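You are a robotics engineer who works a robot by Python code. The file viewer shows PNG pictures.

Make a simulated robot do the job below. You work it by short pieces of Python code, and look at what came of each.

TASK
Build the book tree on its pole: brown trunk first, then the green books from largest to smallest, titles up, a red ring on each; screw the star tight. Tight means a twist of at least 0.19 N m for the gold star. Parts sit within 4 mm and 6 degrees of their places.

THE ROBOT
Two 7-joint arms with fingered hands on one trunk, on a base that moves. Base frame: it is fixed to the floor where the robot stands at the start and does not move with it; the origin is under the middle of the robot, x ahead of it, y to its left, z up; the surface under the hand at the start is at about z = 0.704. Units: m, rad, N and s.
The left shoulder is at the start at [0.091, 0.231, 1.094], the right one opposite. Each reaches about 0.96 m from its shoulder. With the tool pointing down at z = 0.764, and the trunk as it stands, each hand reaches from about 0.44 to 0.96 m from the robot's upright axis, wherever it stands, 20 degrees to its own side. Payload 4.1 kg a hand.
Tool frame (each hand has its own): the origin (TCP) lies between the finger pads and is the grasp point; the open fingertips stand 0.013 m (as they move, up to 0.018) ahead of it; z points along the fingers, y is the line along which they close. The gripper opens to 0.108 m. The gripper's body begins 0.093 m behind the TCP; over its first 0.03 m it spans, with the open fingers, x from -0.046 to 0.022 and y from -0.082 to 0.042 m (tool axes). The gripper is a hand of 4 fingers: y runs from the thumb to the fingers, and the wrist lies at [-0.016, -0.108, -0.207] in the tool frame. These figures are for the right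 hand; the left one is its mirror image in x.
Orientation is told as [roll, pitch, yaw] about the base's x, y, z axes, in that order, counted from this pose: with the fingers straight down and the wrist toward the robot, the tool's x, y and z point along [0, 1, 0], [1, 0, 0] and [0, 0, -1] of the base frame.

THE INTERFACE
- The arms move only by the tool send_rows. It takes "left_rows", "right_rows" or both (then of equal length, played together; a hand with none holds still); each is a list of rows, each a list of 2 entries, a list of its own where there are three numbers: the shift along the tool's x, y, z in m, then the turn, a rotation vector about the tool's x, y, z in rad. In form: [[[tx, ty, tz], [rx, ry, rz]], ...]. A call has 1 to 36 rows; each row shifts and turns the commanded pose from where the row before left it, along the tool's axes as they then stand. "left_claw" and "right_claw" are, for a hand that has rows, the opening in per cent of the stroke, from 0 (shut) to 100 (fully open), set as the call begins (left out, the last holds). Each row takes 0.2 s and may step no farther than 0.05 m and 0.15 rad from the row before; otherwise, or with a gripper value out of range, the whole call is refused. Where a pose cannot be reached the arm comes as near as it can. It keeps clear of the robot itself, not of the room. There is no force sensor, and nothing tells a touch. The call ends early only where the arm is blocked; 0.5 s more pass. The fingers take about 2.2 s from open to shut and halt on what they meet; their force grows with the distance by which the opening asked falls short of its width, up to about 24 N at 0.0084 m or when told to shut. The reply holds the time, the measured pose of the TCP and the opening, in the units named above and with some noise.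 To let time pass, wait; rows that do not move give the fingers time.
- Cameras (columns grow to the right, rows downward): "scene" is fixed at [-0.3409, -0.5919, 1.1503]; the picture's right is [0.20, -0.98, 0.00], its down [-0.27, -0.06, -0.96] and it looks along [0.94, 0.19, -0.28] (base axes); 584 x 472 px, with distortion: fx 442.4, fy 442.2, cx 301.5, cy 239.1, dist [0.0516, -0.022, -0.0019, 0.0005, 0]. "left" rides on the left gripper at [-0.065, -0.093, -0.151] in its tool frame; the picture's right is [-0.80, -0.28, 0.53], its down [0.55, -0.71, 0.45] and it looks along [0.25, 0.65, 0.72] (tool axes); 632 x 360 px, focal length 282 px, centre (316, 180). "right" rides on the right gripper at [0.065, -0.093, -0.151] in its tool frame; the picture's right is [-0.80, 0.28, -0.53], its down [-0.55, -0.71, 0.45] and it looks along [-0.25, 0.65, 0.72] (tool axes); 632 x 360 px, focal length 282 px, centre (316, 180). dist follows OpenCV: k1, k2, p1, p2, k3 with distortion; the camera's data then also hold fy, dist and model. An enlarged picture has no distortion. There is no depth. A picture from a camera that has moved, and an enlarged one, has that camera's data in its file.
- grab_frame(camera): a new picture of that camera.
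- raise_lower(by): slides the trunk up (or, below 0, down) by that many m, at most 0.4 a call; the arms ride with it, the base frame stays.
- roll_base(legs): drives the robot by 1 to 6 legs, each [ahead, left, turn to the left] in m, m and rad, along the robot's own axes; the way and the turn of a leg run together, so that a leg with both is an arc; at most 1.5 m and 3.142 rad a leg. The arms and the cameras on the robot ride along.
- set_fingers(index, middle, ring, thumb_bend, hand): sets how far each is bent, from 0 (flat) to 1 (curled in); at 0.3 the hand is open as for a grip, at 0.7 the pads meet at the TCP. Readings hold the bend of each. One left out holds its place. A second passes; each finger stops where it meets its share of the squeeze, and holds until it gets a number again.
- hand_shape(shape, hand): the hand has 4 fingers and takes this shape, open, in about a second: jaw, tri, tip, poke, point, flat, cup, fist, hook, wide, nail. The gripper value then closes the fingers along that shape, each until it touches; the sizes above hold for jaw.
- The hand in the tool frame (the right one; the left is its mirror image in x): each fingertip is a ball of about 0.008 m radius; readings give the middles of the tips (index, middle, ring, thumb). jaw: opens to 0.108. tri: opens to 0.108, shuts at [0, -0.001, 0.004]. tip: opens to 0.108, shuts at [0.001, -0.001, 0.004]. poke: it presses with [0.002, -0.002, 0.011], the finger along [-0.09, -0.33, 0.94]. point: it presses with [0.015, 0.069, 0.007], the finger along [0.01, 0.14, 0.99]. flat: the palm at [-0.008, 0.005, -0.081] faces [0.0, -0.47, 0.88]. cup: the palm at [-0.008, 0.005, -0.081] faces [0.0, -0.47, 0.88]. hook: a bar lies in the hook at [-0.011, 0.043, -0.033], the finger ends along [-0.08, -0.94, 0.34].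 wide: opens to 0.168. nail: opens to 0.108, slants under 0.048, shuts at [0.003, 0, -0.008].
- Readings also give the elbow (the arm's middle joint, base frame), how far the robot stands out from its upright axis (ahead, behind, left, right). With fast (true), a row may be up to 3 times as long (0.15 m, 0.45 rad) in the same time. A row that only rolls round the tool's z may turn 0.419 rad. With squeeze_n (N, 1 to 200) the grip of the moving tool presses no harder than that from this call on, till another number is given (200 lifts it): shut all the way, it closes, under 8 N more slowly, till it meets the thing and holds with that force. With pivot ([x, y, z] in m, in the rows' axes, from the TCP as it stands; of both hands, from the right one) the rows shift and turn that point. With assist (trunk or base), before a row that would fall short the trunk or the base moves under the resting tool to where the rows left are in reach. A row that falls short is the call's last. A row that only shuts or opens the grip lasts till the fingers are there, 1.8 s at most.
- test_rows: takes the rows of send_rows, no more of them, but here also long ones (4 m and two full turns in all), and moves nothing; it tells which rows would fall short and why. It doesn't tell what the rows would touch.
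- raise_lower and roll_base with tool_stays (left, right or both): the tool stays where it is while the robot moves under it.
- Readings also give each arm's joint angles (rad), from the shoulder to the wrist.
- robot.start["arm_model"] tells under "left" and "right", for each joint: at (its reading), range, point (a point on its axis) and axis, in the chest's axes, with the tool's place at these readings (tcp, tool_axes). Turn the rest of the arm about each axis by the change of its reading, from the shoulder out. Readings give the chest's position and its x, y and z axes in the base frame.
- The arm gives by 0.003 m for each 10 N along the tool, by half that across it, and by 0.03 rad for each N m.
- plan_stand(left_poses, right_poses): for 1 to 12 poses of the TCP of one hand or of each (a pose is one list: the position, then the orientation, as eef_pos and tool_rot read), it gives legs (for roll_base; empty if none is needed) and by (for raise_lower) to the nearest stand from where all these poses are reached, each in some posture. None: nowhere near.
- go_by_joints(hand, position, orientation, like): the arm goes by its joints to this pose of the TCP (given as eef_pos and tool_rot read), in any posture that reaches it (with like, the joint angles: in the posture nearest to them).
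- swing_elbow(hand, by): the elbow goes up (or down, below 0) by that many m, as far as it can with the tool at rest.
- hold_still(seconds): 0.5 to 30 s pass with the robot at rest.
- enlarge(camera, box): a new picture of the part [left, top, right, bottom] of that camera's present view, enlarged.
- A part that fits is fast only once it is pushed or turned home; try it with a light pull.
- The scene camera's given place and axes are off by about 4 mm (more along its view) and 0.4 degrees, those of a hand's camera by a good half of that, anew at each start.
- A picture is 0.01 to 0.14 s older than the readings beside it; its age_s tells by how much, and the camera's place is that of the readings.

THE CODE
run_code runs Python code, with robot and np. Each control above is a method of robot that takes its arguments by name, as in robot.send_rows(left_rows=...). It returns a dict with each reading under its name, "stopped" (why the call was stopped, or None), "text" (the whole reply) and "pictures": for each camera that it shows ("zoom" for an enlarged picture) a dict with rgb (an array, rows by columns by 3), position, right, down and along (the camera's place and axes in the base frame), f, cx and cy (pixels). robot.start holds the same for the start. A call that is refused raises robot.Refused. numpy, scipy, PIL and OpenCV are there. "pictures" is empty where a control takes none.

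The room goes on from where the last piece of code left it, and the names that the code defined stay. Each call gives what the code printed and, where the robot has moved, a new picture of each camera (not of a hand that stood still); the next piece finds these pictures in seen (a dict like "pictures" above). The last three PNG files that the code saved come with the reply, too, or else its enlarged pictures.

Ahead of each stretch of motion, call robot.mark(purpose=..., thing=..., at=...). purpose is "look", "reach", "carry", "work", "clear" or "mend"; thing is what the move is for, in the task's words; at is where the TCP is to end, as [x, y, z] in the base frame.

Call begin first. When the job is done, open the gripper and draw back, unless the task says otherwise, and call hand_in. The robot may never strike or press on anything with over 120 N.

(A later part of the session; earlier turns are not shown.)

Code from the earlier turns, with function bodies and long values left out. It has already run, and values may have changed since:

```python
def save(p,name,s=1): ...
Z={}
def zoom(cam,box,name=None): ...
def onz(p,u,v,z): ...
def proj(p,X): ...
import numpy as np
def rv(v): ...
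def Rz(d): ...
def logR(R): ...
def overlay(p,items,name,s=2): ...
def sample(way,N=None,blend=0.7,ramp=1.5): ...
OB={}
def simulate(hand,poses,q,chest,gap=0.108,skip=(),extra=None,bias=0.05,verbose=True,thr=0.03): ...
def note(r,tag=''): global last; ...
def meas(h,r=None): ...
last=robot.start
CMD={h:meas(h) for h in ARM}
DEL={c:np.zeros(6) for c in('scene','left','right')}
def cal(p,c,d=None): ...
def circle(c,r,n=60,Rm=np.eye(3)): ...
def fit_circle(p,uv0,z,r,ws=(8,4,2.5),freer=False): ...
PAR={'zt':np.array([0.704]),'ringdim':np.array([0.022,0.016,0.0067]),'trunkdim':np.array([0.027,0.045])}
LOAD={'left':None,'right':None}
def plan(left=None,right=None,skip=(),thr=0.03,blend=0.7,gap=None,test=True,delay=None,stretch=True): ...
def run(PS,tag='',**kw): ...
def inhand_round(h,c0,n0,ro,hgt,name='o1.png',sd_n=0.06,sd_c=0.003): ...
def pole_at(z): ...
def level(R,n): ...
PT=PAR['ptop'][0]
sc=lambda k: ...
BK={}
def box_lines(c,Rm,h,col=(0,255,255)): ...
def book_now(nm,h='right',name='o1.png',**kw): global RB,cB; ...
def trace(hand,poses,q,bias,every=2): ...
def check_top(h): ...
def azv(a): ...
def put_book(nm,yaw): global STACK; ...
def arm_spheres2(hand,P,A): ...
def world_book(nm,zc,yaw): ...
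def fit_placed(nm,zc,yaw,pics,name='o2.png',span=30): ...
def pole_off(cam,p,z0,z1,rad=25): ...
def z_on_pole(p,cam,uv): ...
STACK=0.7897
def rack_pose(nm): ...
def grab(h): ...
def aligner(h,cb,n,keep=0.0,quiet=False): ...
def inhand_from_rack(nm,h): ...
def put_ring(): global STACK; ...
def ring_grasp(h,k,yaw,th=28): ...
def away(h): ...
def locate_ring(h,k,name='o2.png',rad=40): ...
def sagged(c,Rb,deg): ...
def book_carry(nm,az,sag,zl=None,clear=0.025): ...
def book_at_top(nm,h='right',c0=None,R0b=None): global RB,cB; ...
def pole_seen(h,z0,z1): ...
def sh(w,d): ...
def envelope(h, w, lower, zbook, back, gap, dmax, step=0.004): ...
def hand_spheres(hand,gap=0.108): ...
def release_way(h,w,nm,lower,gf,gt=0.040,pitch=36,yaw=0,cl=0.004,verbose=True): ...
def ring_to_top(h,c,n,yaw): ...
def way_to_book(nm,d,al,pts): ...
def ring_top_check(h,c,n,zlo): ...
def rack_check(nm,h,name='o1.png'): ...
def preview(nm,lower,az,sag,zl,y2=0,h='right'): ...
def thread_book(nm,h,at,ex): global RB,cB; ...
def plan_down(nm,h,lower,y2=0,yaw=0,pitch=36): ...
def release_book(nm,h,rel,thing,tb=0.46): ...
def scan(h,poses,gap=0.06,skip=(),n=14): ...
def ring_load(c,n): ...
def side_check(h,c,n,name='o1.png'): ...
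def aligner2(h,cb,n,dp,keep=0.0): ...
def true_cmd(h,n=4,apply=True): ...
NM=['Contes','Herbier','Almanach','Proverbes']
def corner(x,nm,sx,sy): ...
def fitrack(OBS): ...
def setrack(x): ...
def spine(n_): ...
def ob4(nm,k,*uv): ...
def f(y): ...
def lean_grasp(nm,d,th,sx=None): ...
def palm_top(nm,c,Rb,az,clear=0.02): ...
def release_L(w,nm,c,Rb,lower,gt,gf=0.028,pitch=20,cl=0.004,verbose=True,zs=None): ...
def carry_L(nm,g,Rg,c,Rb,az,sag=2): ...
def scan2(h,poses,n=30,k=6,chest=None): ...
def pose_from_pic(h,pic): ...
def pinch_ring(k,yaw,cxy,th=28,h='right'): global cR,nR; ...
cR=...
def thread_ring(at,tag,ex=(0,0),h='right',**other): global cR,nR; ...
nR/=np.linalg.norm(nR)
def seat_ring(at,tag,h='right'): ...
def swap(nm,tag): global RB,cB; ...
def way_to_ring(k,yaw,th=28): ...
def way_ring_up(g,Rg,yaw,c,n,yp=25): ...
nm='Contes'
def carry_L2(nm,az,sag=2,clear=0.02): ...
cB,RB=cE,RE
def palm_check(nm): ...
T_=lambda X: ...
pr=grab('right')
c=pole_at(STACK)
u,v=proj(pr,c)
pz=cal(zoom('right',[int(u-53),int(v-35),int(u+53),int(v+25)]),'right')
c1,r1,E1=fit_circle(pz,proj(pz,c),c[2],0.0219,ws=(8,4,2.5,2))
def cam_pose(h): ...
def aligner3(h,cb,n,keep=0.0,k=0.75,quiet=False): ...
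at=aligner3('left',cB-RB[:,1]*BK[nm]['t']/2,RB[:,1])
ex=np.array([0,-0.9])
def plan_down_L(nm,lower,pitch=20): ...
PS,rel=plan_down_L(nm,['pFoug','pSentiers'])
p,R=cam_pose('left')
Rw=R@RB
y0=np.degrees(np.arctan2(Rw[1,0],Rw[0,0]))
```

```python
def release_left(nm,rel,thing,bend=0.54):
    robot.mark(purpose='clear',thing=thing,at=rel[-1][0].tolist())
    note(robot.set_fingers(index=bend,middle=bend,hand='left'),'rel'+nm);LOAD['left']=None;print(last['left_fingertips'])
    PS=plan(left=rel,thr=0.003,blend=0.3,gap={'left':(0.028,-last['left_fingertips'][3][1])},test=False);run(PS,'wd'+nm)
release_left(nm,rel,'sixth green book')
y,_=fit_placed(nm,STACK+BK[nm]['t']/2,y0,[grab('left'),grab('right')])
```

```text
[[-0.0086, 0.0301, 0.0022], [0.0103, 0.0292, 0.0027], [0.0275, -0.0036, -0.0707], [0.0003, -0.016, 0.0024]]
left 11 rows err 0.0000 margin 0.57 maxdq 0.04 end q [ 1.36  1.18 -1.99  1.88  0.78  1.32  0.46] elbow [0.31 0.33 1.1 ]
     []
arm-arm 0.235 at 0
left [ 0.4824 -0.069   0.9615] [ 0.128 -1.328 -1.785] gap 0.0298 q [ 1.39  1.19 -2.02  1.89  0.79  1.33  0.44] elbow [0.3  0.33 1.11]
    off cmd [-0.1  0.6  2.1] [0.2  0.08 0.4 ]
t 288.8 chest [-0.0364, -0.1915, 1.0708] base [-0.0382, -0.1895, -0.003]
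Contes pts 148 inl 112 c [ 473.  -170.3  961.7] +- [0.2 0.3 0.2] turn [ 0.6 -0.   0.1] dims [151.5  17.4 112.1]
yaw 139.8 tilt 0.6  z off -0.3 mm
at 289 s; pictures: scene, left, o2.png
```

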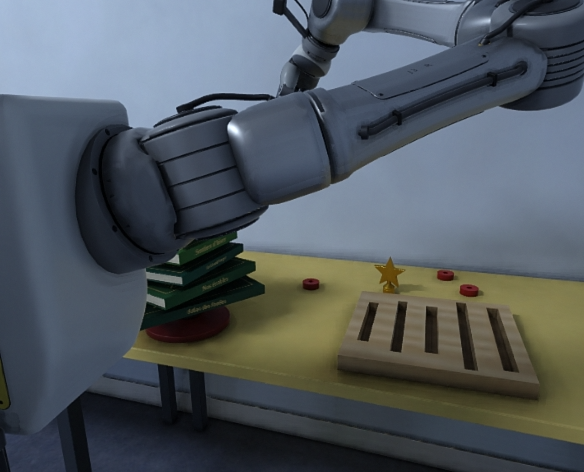

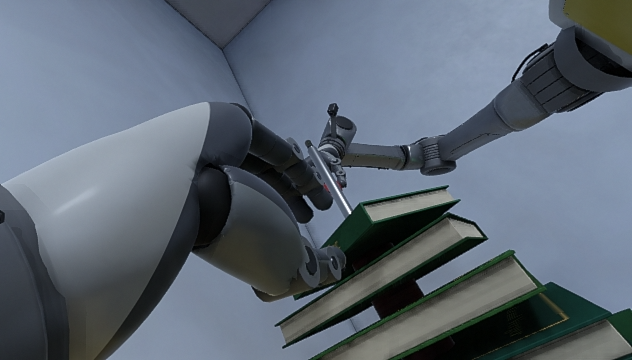

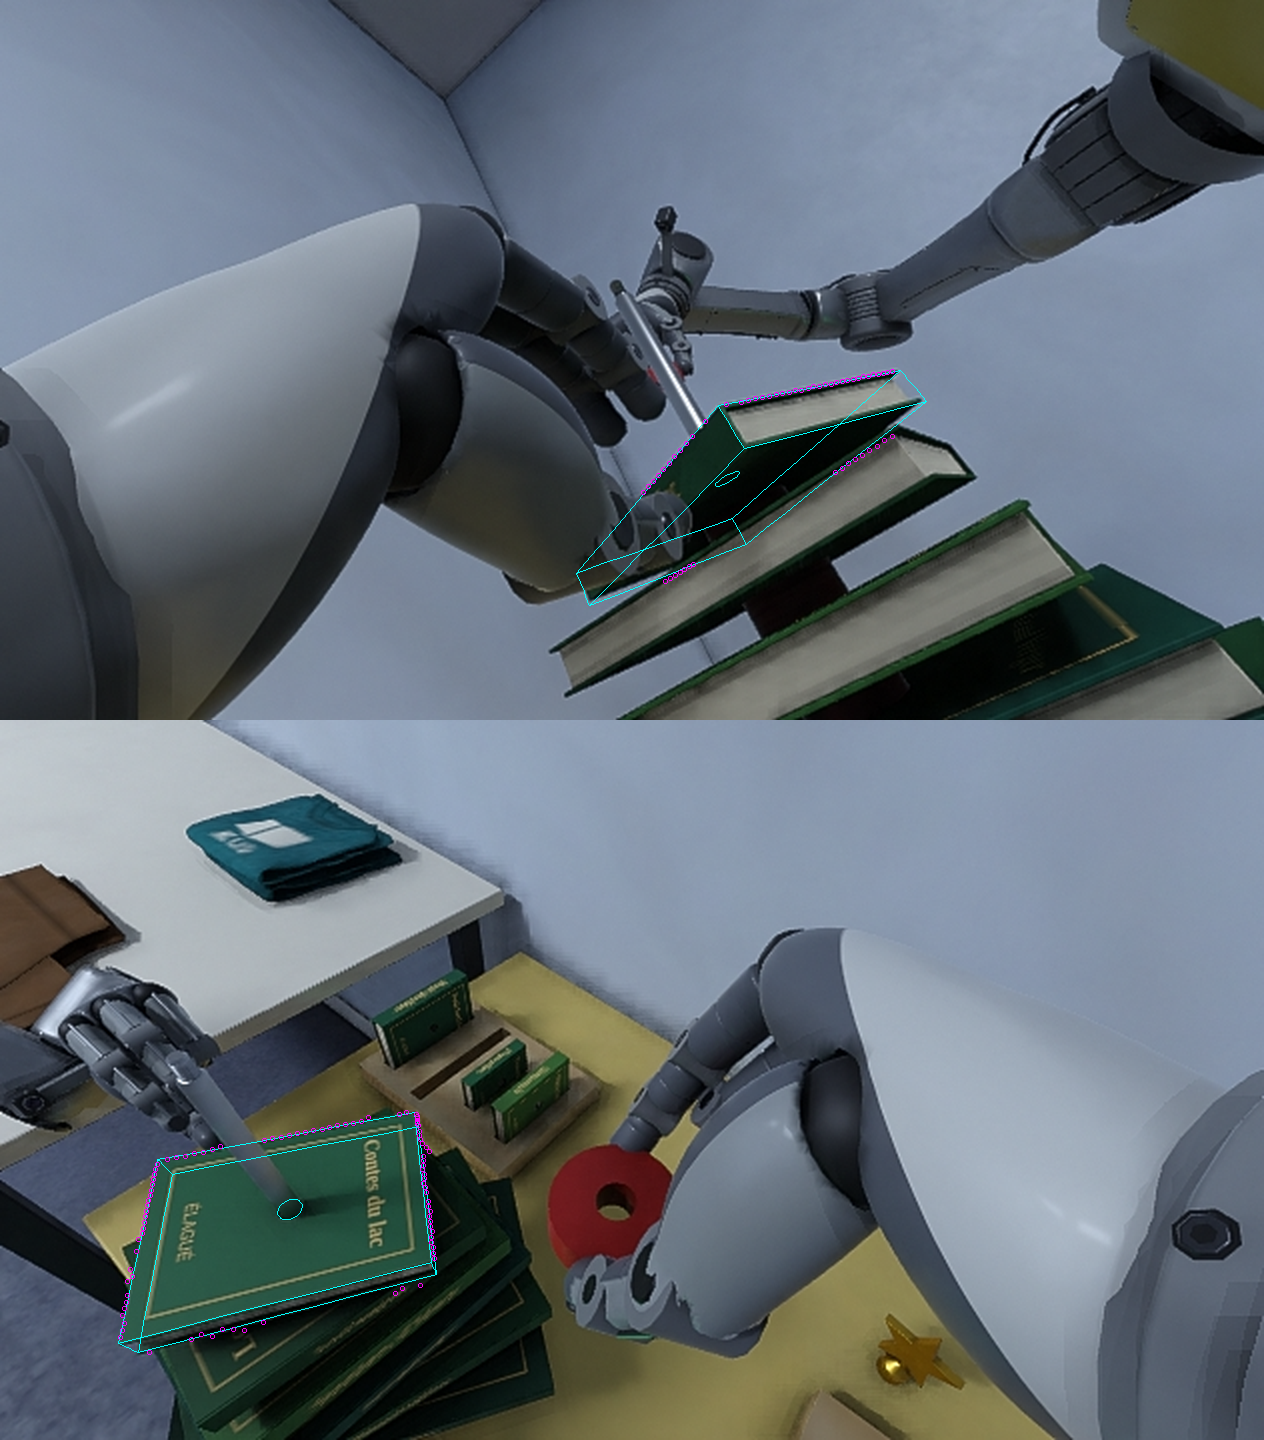

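```python
put_book('Contes',y);print(STACK,list(Z.keys()),DEL.keys())
zs_=zoom('scene',[135,270,245,360],'sbase1');zc=cal(zs_,'scene')
overlay(zc,[('line',circle(np.r_[PAR['pole'],0.7245],0.087)),('line',circle(np.r_[PAR['pole'],0.7038],0.09))],'o1.png',2)
pr=grab('right');u,v=proj(pr,pole_at(1.04));zr=cal(zoom('right',[int(u-80),int(v-50),int(u+80),int(v+50)]),'right')
overlay(zr,[('line',circle(pole_at(PT),0.003)),('line',circle(pole_at(STACK),0.006)),('line',circle(pole_at(PT-0.016),0.006))],'o2.png',2)
pl=grab('left');u,v=proj(pl,pole_at(1.07));zl=cal(zoom('left',[int(u-70),int(v-40),int(u+70),int(v+40)]),'left')
overlay(zl,[('line',circle(pole_at(PT),0.003)),('line',circle(pole_at(PT-0.016),0.006)),('line',circle(pole_at(1.04),0.006))],'o3.png',2)
```

```text
0.9707014481899716 ['a', 'b', 'c', 'poletop', 'star', 'rstar', 'lbooks', 'rbooks', 'rbooks2', 'R1', 'R2', 'R3', 'L1', 'L2', 'L3', 'rg1', 'rg2', 'base', 'rhand', 't1', 't2', 'LK1', 'LK2', 'LK3', 'LK4', 'LK5', 'thread1', 'RK1', 'RK1z', 'RS1', 'RS1z', 'RS2', 'RS2z', 'W1', 'thread2', 'RK2', 'RK2z', 'RK3', 'RK3z', 'RK4', 'RK4z', 'RS3', 'RS3z', 'C1', 'thread3'] dict_keys(['scene', 'left', 'right'])
at 289 s; pictures: o1.png, o2.png, o3.png
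```

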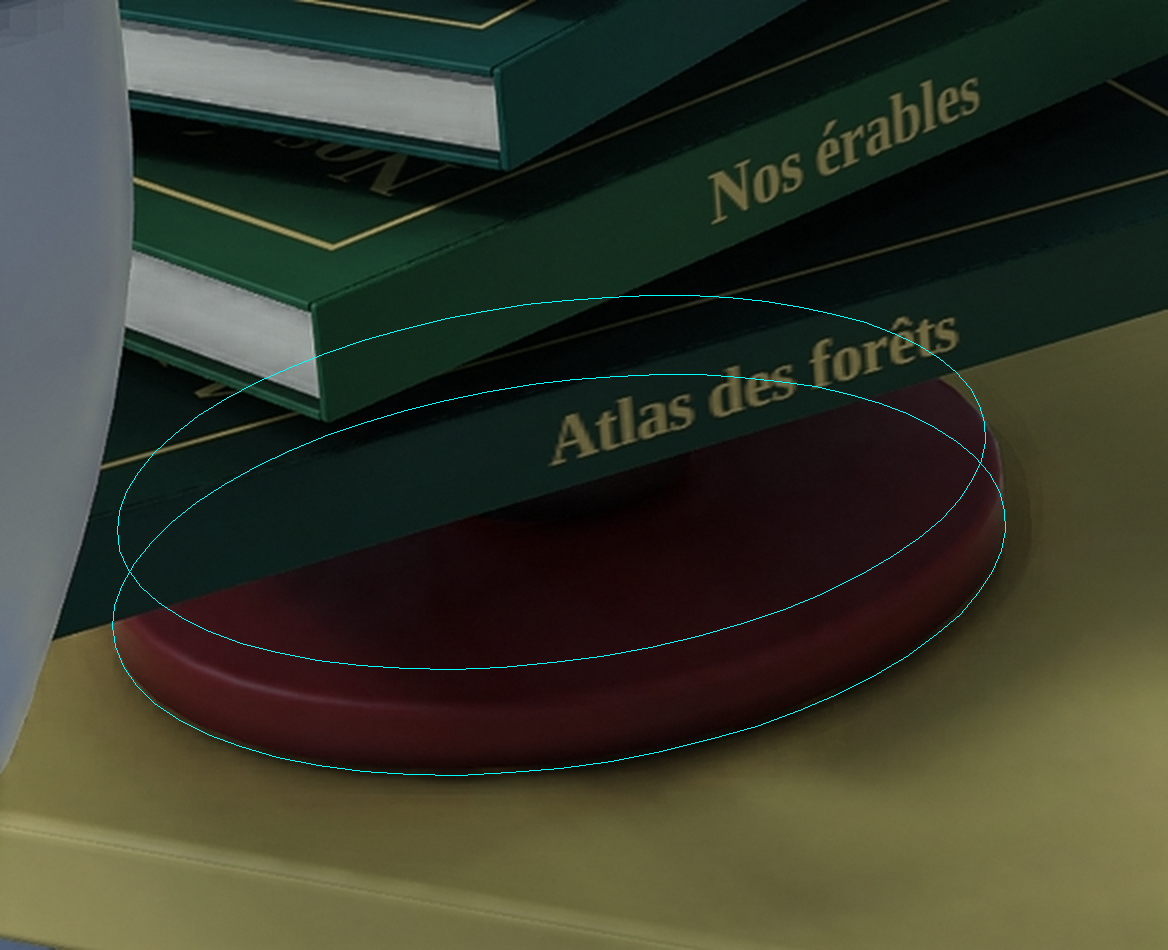

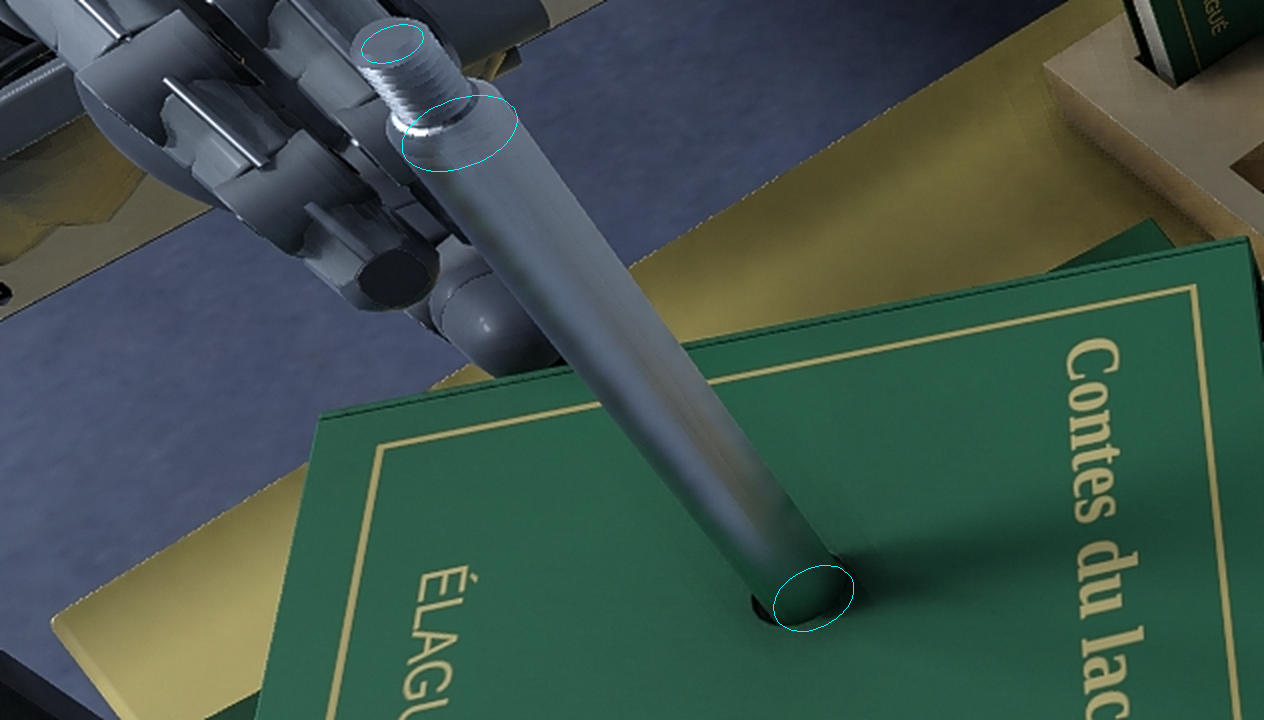

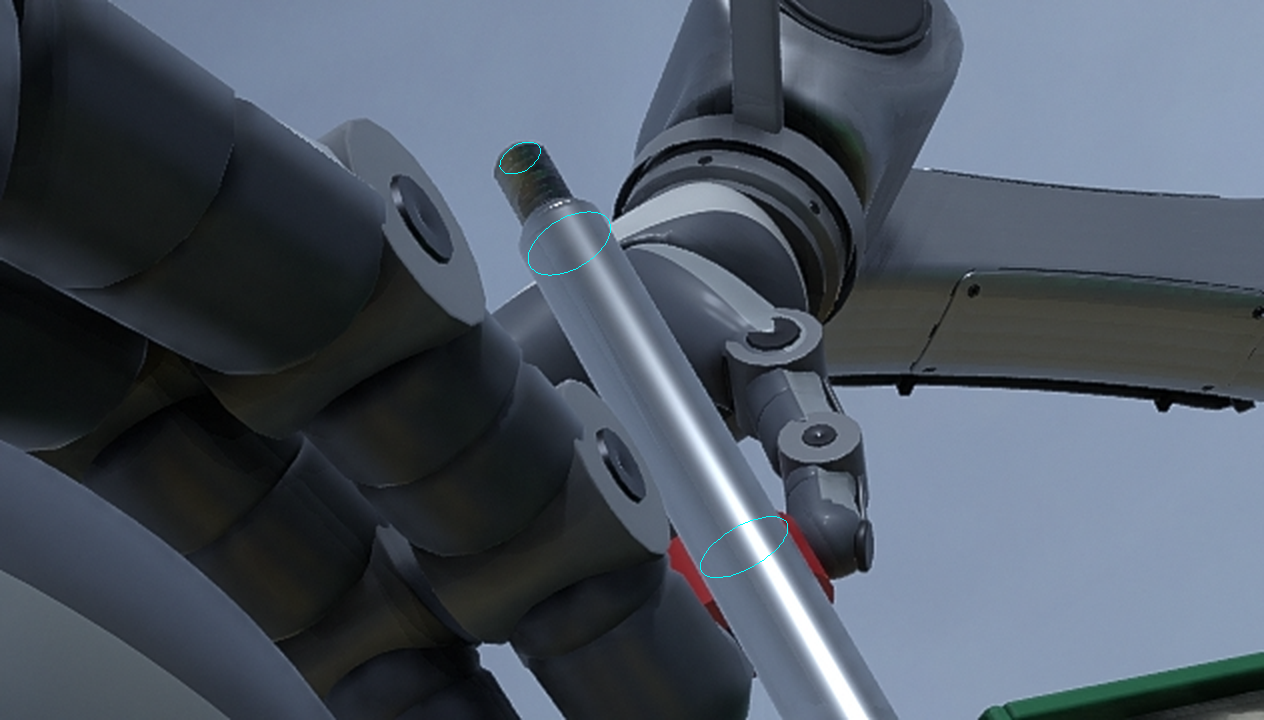

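```python
def way_to_small(nm,d,th):
    g,Rg,c,Rb=lean_grasp(nm,d,th);p0,R_=CMD['left'];back=-R_[:,2]*[1,1,0];back/=np.linalg.norm(back);r=logR(R_.T@Rg);a=p0+back*0.03+[0.015,0,0.012]
    return [(a,R_@rv(r*0.08),0.7),(np.r_[(a*0.45+g*0.55)[:2]+[0,0.035],0.98],R_@rv(r*0.65)),(g+[0,0,0.10],Rg),(g+[0,0,0.06],Rg,0.5)],g,Rg
nm='Herbier';wayL,gH,RH=way_to_small(nm,0.019,38)
cR,nR=inhand_round('right',cR,nR,0.0219,0.016,'o2.png');tw=ring_to_top('right',cR,nR,25)
PS=plan(left=wayL,right=tw[:-1]+[(tw[-1][0],tw[-1][1],0.15)],thr=0.07,delay={'right':3})
ch=np.array(last['chest position']);q=trace('left',PS['left'],np.array(last['left_joint angles']),0.002)[-1]
q,_=simulate('left',sample([wayL[-1][:2],(gH,RH,0.3)]),q,ch,gap=0.038,bias=0.002,thr=0.07)
```

```text
right top centre [ 1.6 -2.8 -1.9] n [ 0.4571 -0.0144 -0.8893] tilt from prior 0.9 deg inliers 49 41
left 15 rows err 0.0000 margin 0.34 maxdq 0.11 end q [ 1.65  1.05 -2.18  1.36  0.28  0.49  0.49] elbow [0.35 0.27 1.17]
     [('hand', 'pContes', 0.02, 0), ('hand', 'Herbier', 0.029, 14), ('hand', 'pFoug', 0.043, 0), ('hand', 'pSentiers', 0.049, 0), ('arm', 'white', 0.055, 0)]
right 15 rows err 0.0000 margin 0.50 maxdq 0.06 end q [ 1.78  1.06 -1.16  1.79 -1.3   1.04 -2.19] elbow [ 0.34 -0.63  1.24]
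     [('load', 'pole', 0.013, 14), ('hand', 'pole', 0.019, 14)]
arm-arm 0.281 at 8
every row is in reach
left 7 rows err 0.0000 margin 0.39 maxdq 0.03 end q [ 1.51  1.01 -2.1   1.32  0.3   0.45  0.4 ] elbow [0.36 0.27 1.12]
     [('hand', 'Herbier', 0.007, 5), ('hand', 'rackL', 0.041, 6), ('hand', 'white', 0.052, 6), ('hand', 'Proverbes', 0.066, 6)]
at 289 s; pictures: scene, o2.png
```

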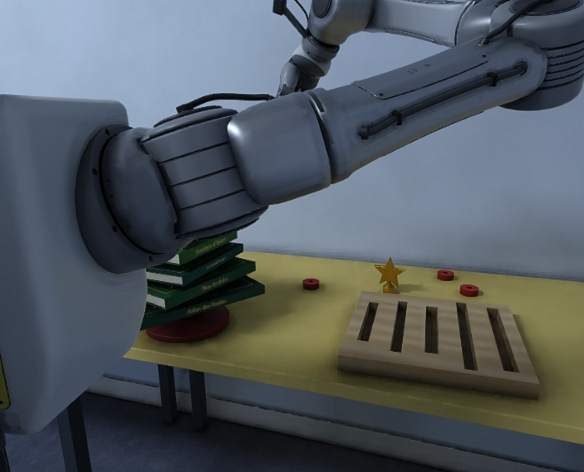

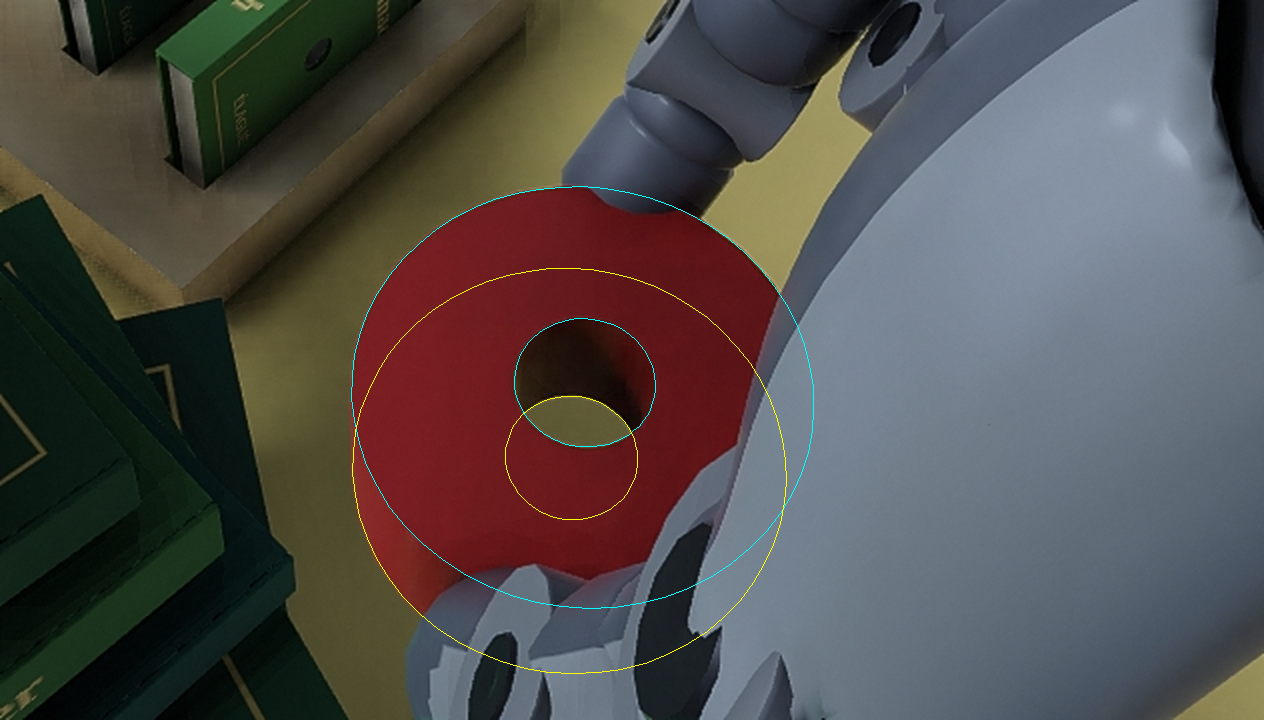

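```python
def ring_top_check2(h='right'):
    global cR,nR
    cR,nR=inhand_round(h,cR,nR,0.0219,0.016,'o2.png');at=aligner3(h,cR-nR*0.016,nR);p,R=meas(h);hb=p+R@(cR-nR*0.016);print('by the reading',np.round((hb-pole_at(hb[2]))[:2]*1000,1),'reading-CMD',np.round((p-CMD[h][0])*1000,1))
    pc=grab(h);u,v=proj(pc,pole_at(STACK));u=int(np.clip(u,40,592));v=int(np.clip(v,25,335));z=cal(zoom(h,[u-40,v-25,u+40,v+25]),h)
    overlay(z,[('line',circle(pole_at(STACK),0.006)),('line',circle(pole_at(STACK+0.02),0.006))],'o3.png',1);return at
def rack_view(name='o1.png'):
    pc=grab('left');overlay(pc,sum([box_lines(*rack_pose(n_),np.array([BK[n_]['L'],BK[n_]['t'],BK[n_]['W']])/2) for n_ in NM if n_ in OB],[]),name,2)
robot.mark(purpose='carry',thing='red ring to the pole top (left hand reaches for the seventh book)',at=PS['right'][-1][0].tolist())
run(PS,'upA',left_claw=37);at=ring_top_check2();rack_view()
```

```text
left [0.7447 0.0564 0.8516] [ 0.662 -0.002 -1.669] gap 0.0399 q [ 1.62  1.08 -2.13  1.38  0.21  0.47  0.53] elbow [0.34 0.28 1.16]
    off cmd [-1.4 -1.4 -0.2] [-0.11  0.08  0.2 ]
right [ 0.4765 -0.173   1.1335] [0.474 0.019 0.434] gap 0.0354 q [ 1.79  1.06 -1.17  1.8  -1.31  1.03 -2.18] elbow [ 0.34 -0.63  1.24]
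    off cmd [0.8 1.4 0.5] [-0.15  0.22 -0.13]
t 293.1 chest [-0.0354, -0.1891, 1.073] base [-0.0382, -0.1895, -0.003]
right top centre [ 1.8 -1.9 -1.3] n [ 0.4572 -0.0149 -0.8892] tilt from prior 0.0 deg inliers 49 41
hole off axis (mm) [1.4 2.9] z 1.1188 tilt 0.2 deg CMD-pose [-0.8 -2.3  0.2]
by the reading [1.4 2.1] reading-CMD [0.8 1.4 0.5]
at 293 s; pictures: scene, right, left, o2.png, o3.png, o1.png
```

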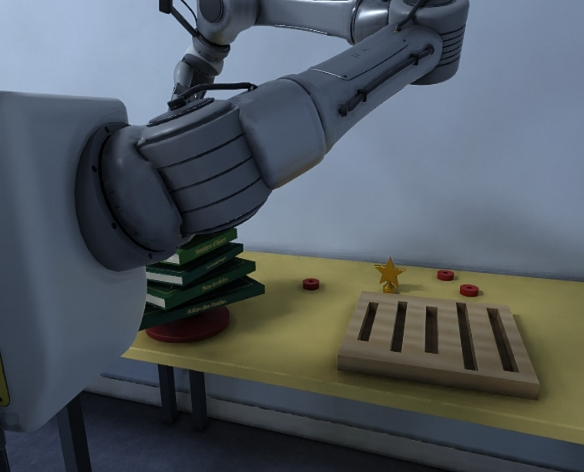

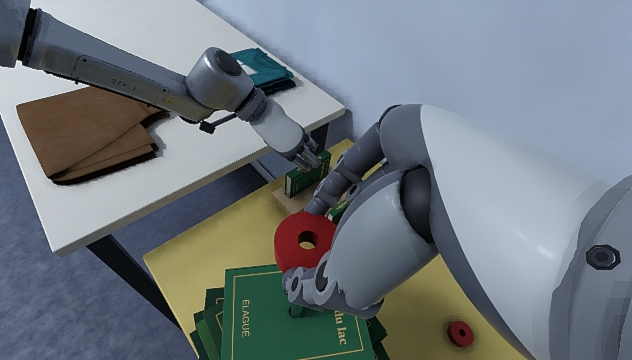

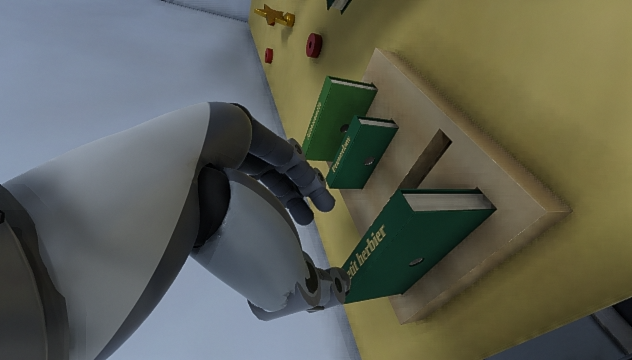

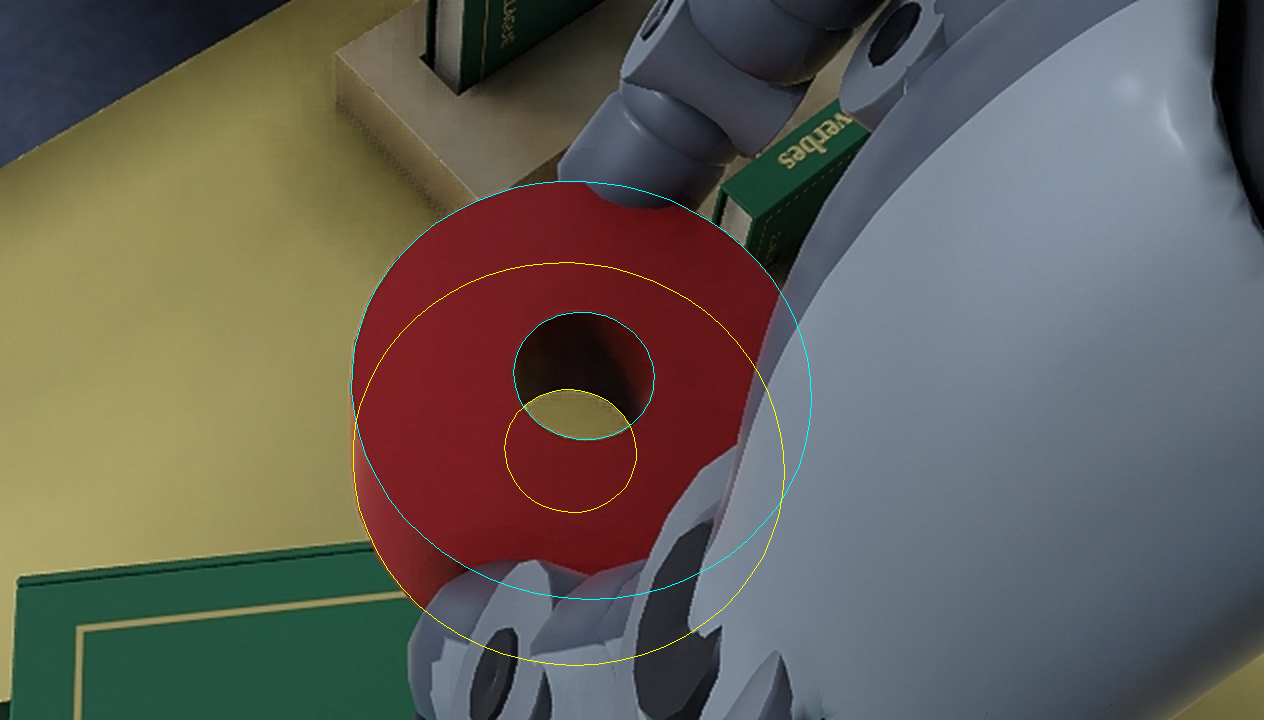

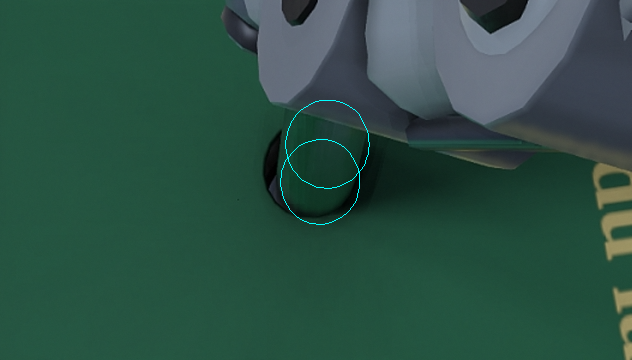

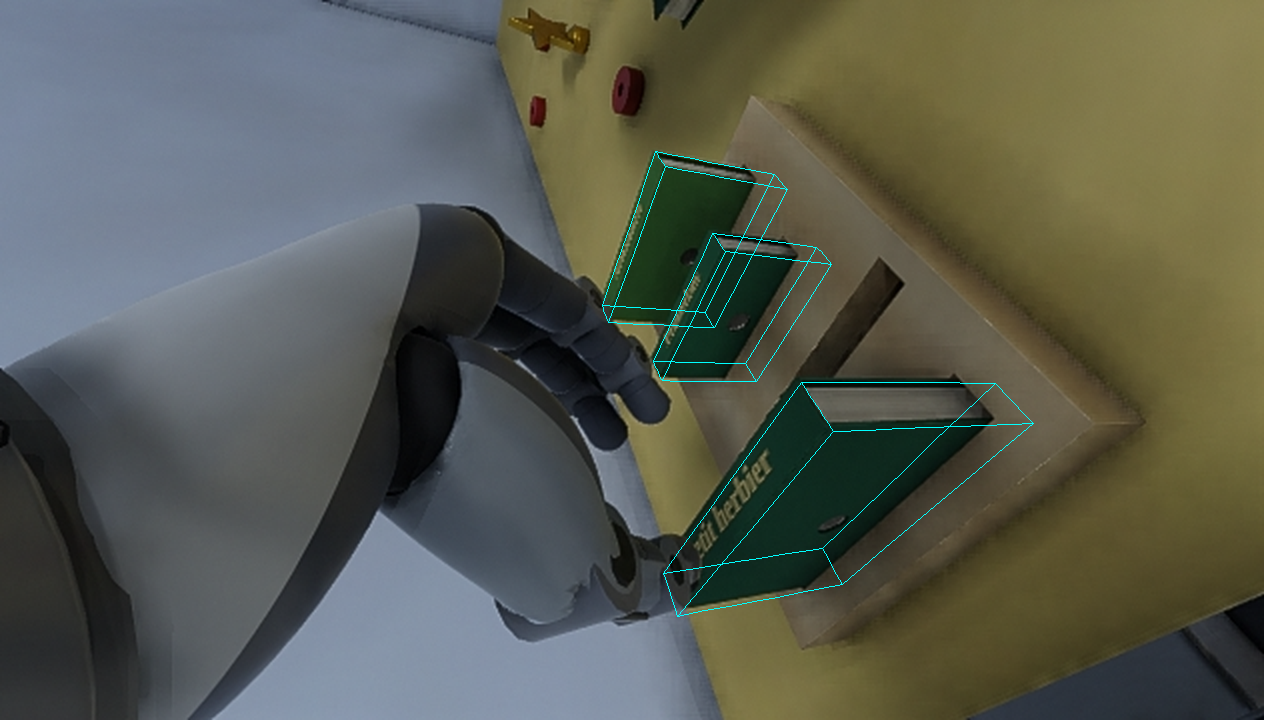

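```python
def thread_ring2(at,tag,ex=(0,0),left=None):
    global cR,nR
    ex=np.array(ex,float);zin=max(PT-0.04,STACK+0.008);h='right'
    robot.mark(purpose='carry',thing='red ring down the pole onto the book',at=at(STACK+0.001)[0].tolist())
    PS=plan(right=[sh(at(PT+0.006,0.1),ex),sh(at(max(PT-0.02,zin+0.003),0.14),ex),sh(at(zin,0.3),ex)],left=left,blend=0.3,test=False,thr=0.01);run(PS,'in'+tag)
    c0,n0=cR.copy(),nR.copy();cR,n1=inhand_round(h,cR,nR,0.0219,0.016,'o2.png');print('moved in hand',np.round((cR-c0)*1000,1));nR=(n0+n1)/np.linalg.norm(n0+n1)
    return aligner3(h,cR-nR*0.016,nR,keep=0.6)
pl_=(cam_pose('left')[0]+meas('left')[0])/2;dl=(CMD['left'][0]-pl_)*0.6;print(dl)
at=thread_ring2(at,'A',(0,0.3),left=[(gH+dl+[0,0,0.03],RH,0.25),(gH+dl,RH,0.2)])
```

```text
[0.0017 0.0012 0.0001]
left 9 rows err 0.0000 margin 0.43 maxdq 0.02 end q [ 1.48  1.01 -2.06  1.3   0.23  0.46  0.45] elbow [0.36 0.28 1.12]
     [('hand', 'Herbier', 0.009, 5)]
right 9 rows err 0.0000 margin 0.63 maxdq 0.02 end q [ 1.71  1.07 -1.2   1.88 -1.39  0.95 -2.15] elbow [ 0.34 -0.64  1.22]
     [('load', 'pole', -0.003, 4)]
arm-arm 0.314 at 0
left [0.7481 0.0574 0.7912] [ 0.662 -0.004 -1.671] gap 0.0399 q [ 1.47  1.03 -2.05  1.32  0.23  0.45  0.44] elbow [0.35 0.28 1.12]
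    off cmd [ 0.3 -1.5 -0.7] [-0.22  0.09  0.08]
right [ 0.4768 -0.1747  1.0825] [0.474 0.019 0.434] gap 0.0359 q [ 1.73  1.06 -1.21  1.89 -1.4   0.95 -2.13] elbow [ 0.34 -0.64  1.22]
    off cmd [2.3 1.7 0.9] [-0.22  0.42 -0.13]
t 295.4 chest [-0.0346, -0.1895, 1.0749] base [-0.0382, -0.1895, -0.003]
right top centre [ 1.6 -2.5 -2.3] n [ 0.4546  0.0048 -0.8907] tilt from prior 1.1 deg inliers 52 33
moved in hand [-0.2 -0.6 -1. ]
hole off axis (mm) [-0.4 -0. ] z 1.0691 tilt 0.8 deg CMD-pose [-0.7 -2.2 -0.7]
at 295 s; pictures: scene, right, left, o2.png
```

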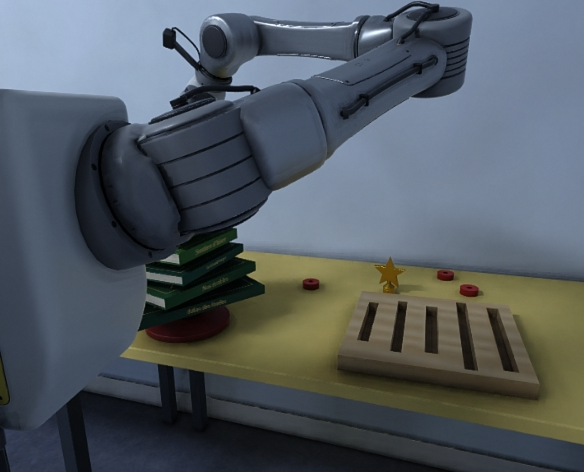

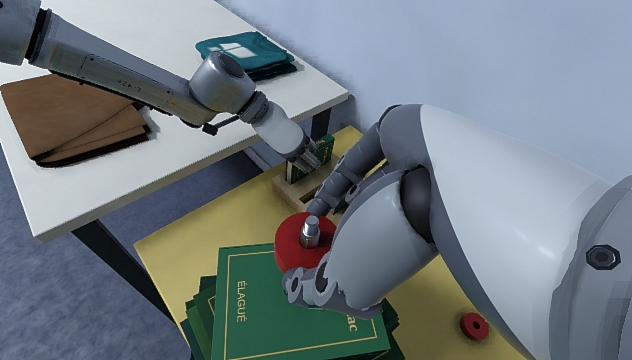

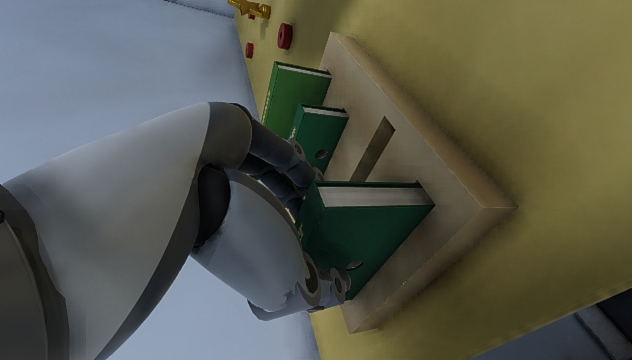

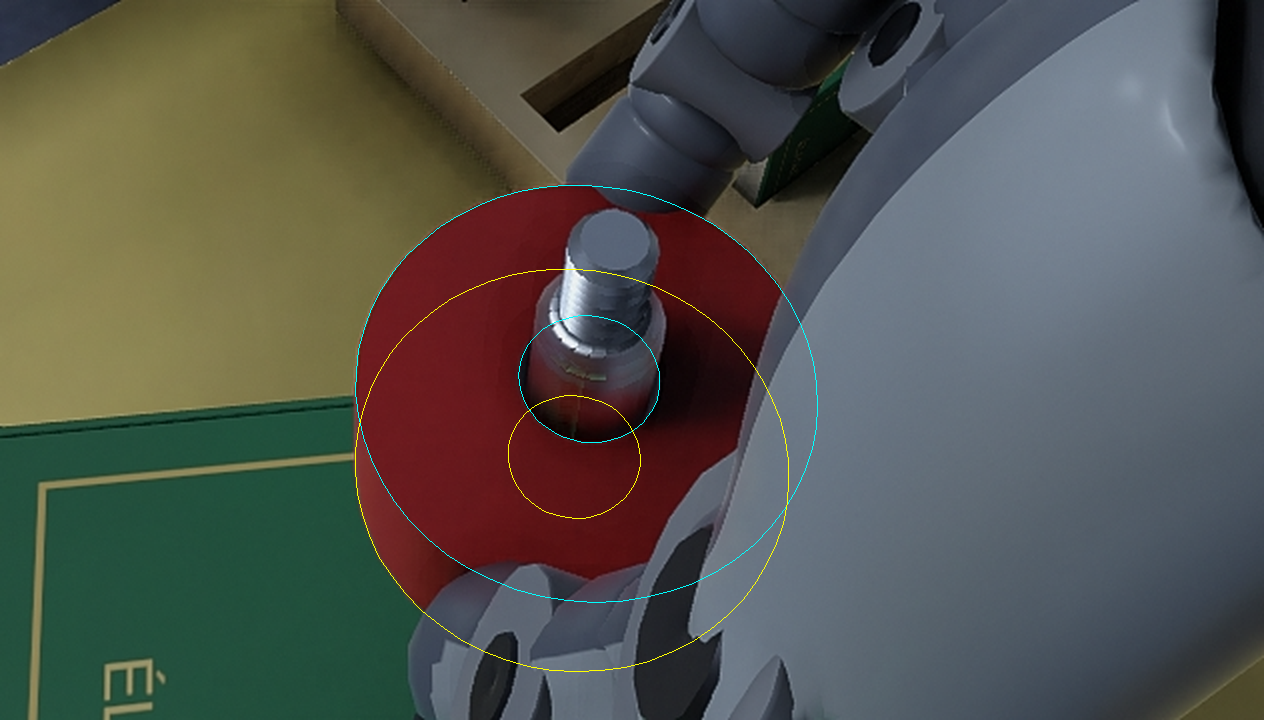

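```python
if seat_ring(at,'A'):
    swap(nm,nm)
    yB=-12;way,g,Rg=way_to_ring('B',yB);way[2]=(way[2][0]+[0,-0.01,0.03],way[2][1]);pl,Rl=CMD['left']
    PS=plan(right=way,left=[(pl+[0,0,0.03],Rl,0.35),(pl+[0,0,0.12],Rl,0.8)],thr=0.03,skip=['table','rackL'],gap={'right':0.074},blend=0.5)
```

```text
right 7 rows err 0.0000 margin 0.53 maxdq 0.06 end q [ 1.6   1.05 -1.29  1.99 -1.62  0.8  -2.04] elbow [ 0.35 -0.64  1.18]
     [('load', 'pole', -0.003, 0), ('load', 'pContes', -0.001, 6)]
arm-arm 0.276 at 6
right [ 0.4759 -0.1751  0.9866] [0.473 0.001 0.433] gap 0.0359 q [ 1.61  1.04 -1.3   1.98 -1.61  0.81 -2.03] elbow [ 0.35 -0.64  1.18]
    off cmd [1.2 0.7 2.2] [ 0.01  0.21 -0.18]
t 297.2 chest [-0.0364, -0.1903, 1.073] base [-0.0382, -0.1895, -0.003]
right top centre [ 2.1 -2.6 -3.1] n [ 0.4509  0.0005 -0.8926] tilt from prior 0.5 deg inliers 47 30
above seat 3.6 mm
left [0.7462 0.0561 0.7932] [ 0.662 -0.006 -1.671] gap 0.0098 q [ 1.47  1.03 -2.05  1.32  0.23  0.45  0.44] elbow [0.36 0.28 1.11]
    off cmd [-1.6 -2.8  1.3] [-0.33  0.1   0.08]
right [ 0.4775 -0.176   0.9862] [0.472 0.006 0.434] gap 0.0631 q [ 1.61  1.04 -1.3   1.98 -1.61  0.82 -2.03] elbow [ 0.35 -0.64  1.18]
    off cmd [ 2.8 -0.2  1.8] [-0.16  0.45 -0.13]
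t 299.1 chest [-0.0348, -0.1903, 1.0719] base [-0.0382, -0.1895, -0.003]
[[-0.0103, 0.0106, 0.004], [0.0093, 0.0123, 0.0041], [0.0277, -0.0083, -0.0639], [0.0009, -0.0148, 0.0018]] [[0.0012, 0.0352, 0.0043], [-0.0086, -0.004, -0.0537], [-0.0266, -0.0065, -0.062], [-0.0033, -0.041, 0.002]]
left 16 rows err 0.0000 margin 0.37 maxdq 0.02 end q [ 1.74  1.09 -2.19  1.35  0.16  0.55  0.65] elbow [0.34 0.28 1.2 ]
     []
right 16 rows err 0.0000 margin 0.54 maxdq 0.11 end q [ 1.22  1.02 -1.44  1.3  -1.8   0.48 -2.05] elbow [ 0.34 -0.67  1.05]
     [('hand', 'pContes', 0.003, 0), ('hand', 'pring0.971', 0.014, 0), ('hand', 'pole', 0.019, 0), ('hand', 'pring0.937', 0.028, 0)]
arm-arm 0.265 at 0
every row is in reach
at 299 s; pictures: scene, right, left, o2.png
```

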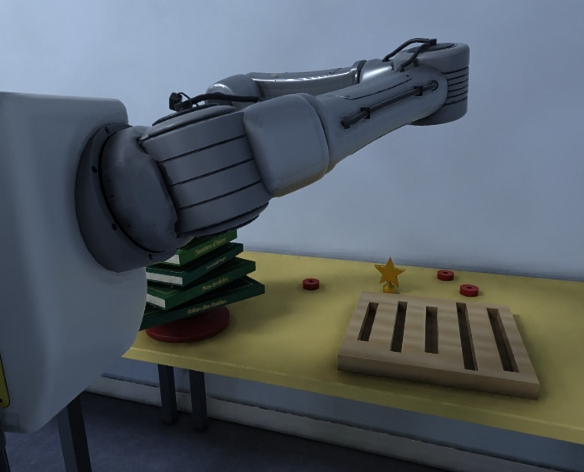

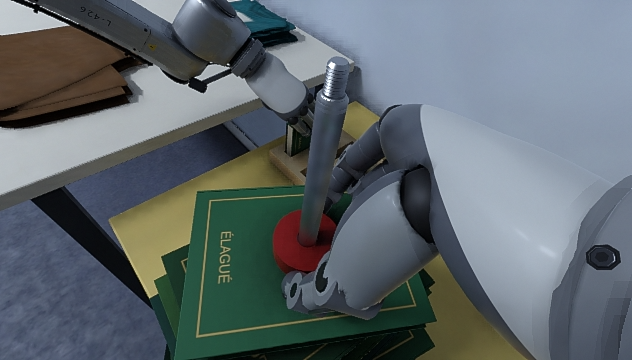

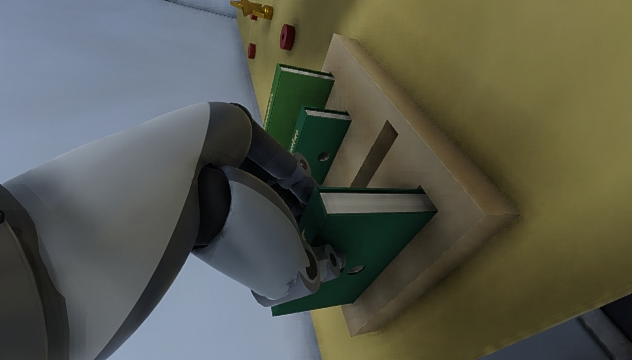

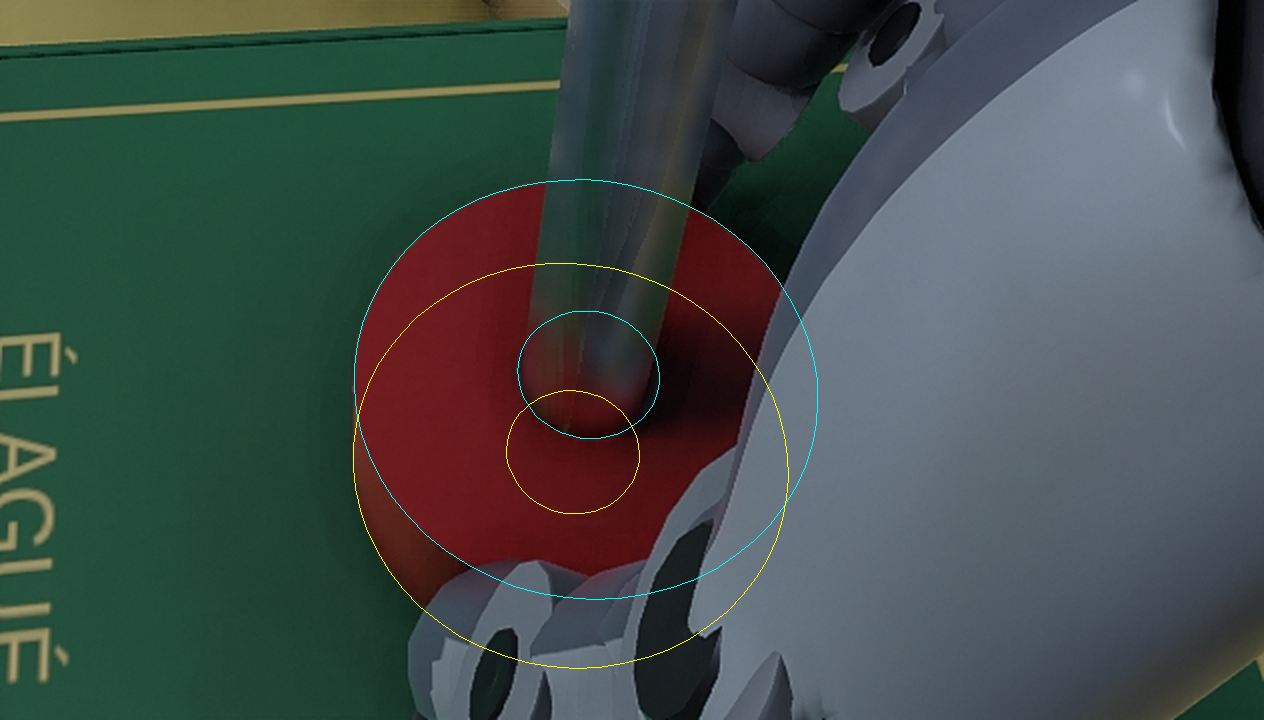

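```python
Z['thread4']=zoom('right',[295,50,375,115]);save(Z['thread4'],'o3.png',2)
robot.mark(purpose='carry',thing='seventh green book out of the rack (right hand reaches for a red ring)',at=PS['left'][-1][0].tolist())
run(PS,'liftHerbier');book_now(nm,'left');cxy=locate_ring('right','B');print(last['left_fingertips'])
```

```text
left [0.7467 0.0585 0.913 ] [ 0.66   0.    -1.672] gap 0.008 q [ 1.76  1.1  -2.21  1.39  0.2   0.54  0.62] elbow [0.34 0.28 1.2 ]
    off cmd [-1.1 -0.4  1.1] [0.02 0.18 0.02]
right [ 0.7244 -0.4021  0.7598] [ 0.485 -0.001 -0.209] gap 0.0714 q [ 1.23  1.01 -1.43  1.32 -1.84  0.5  -2.02] elbow [ 0.34 -0.67  1.06]
    off cmd [0.1 1.7 1.5] [-0.22 -0.01  0.03]
t 303.7 chest [-0.0356, -0.1906, 1.074] base [-0.0382, -0.1895, -0.003]
Herbier pts 83 inl 81 c [ 0.9 -3.7 44.4] +- [0.1 0.2 0.4] turn [ 2.3 -4.1  1.1] dims [130.9  20.2  96.9]
ring B seen - expected (mm) [1.2 0.6] [1.1 0.5] 37 61
[[-0.0102, 0.0103, 0.005], [0.01, 0.0111, 0.0033], [0.0273, -0.0042, -0.0709], [0.0001, -0.0146, 0.0014]]
at 304 s; pictures: scene, right, left, o3.png, o1.png, o2.png
```

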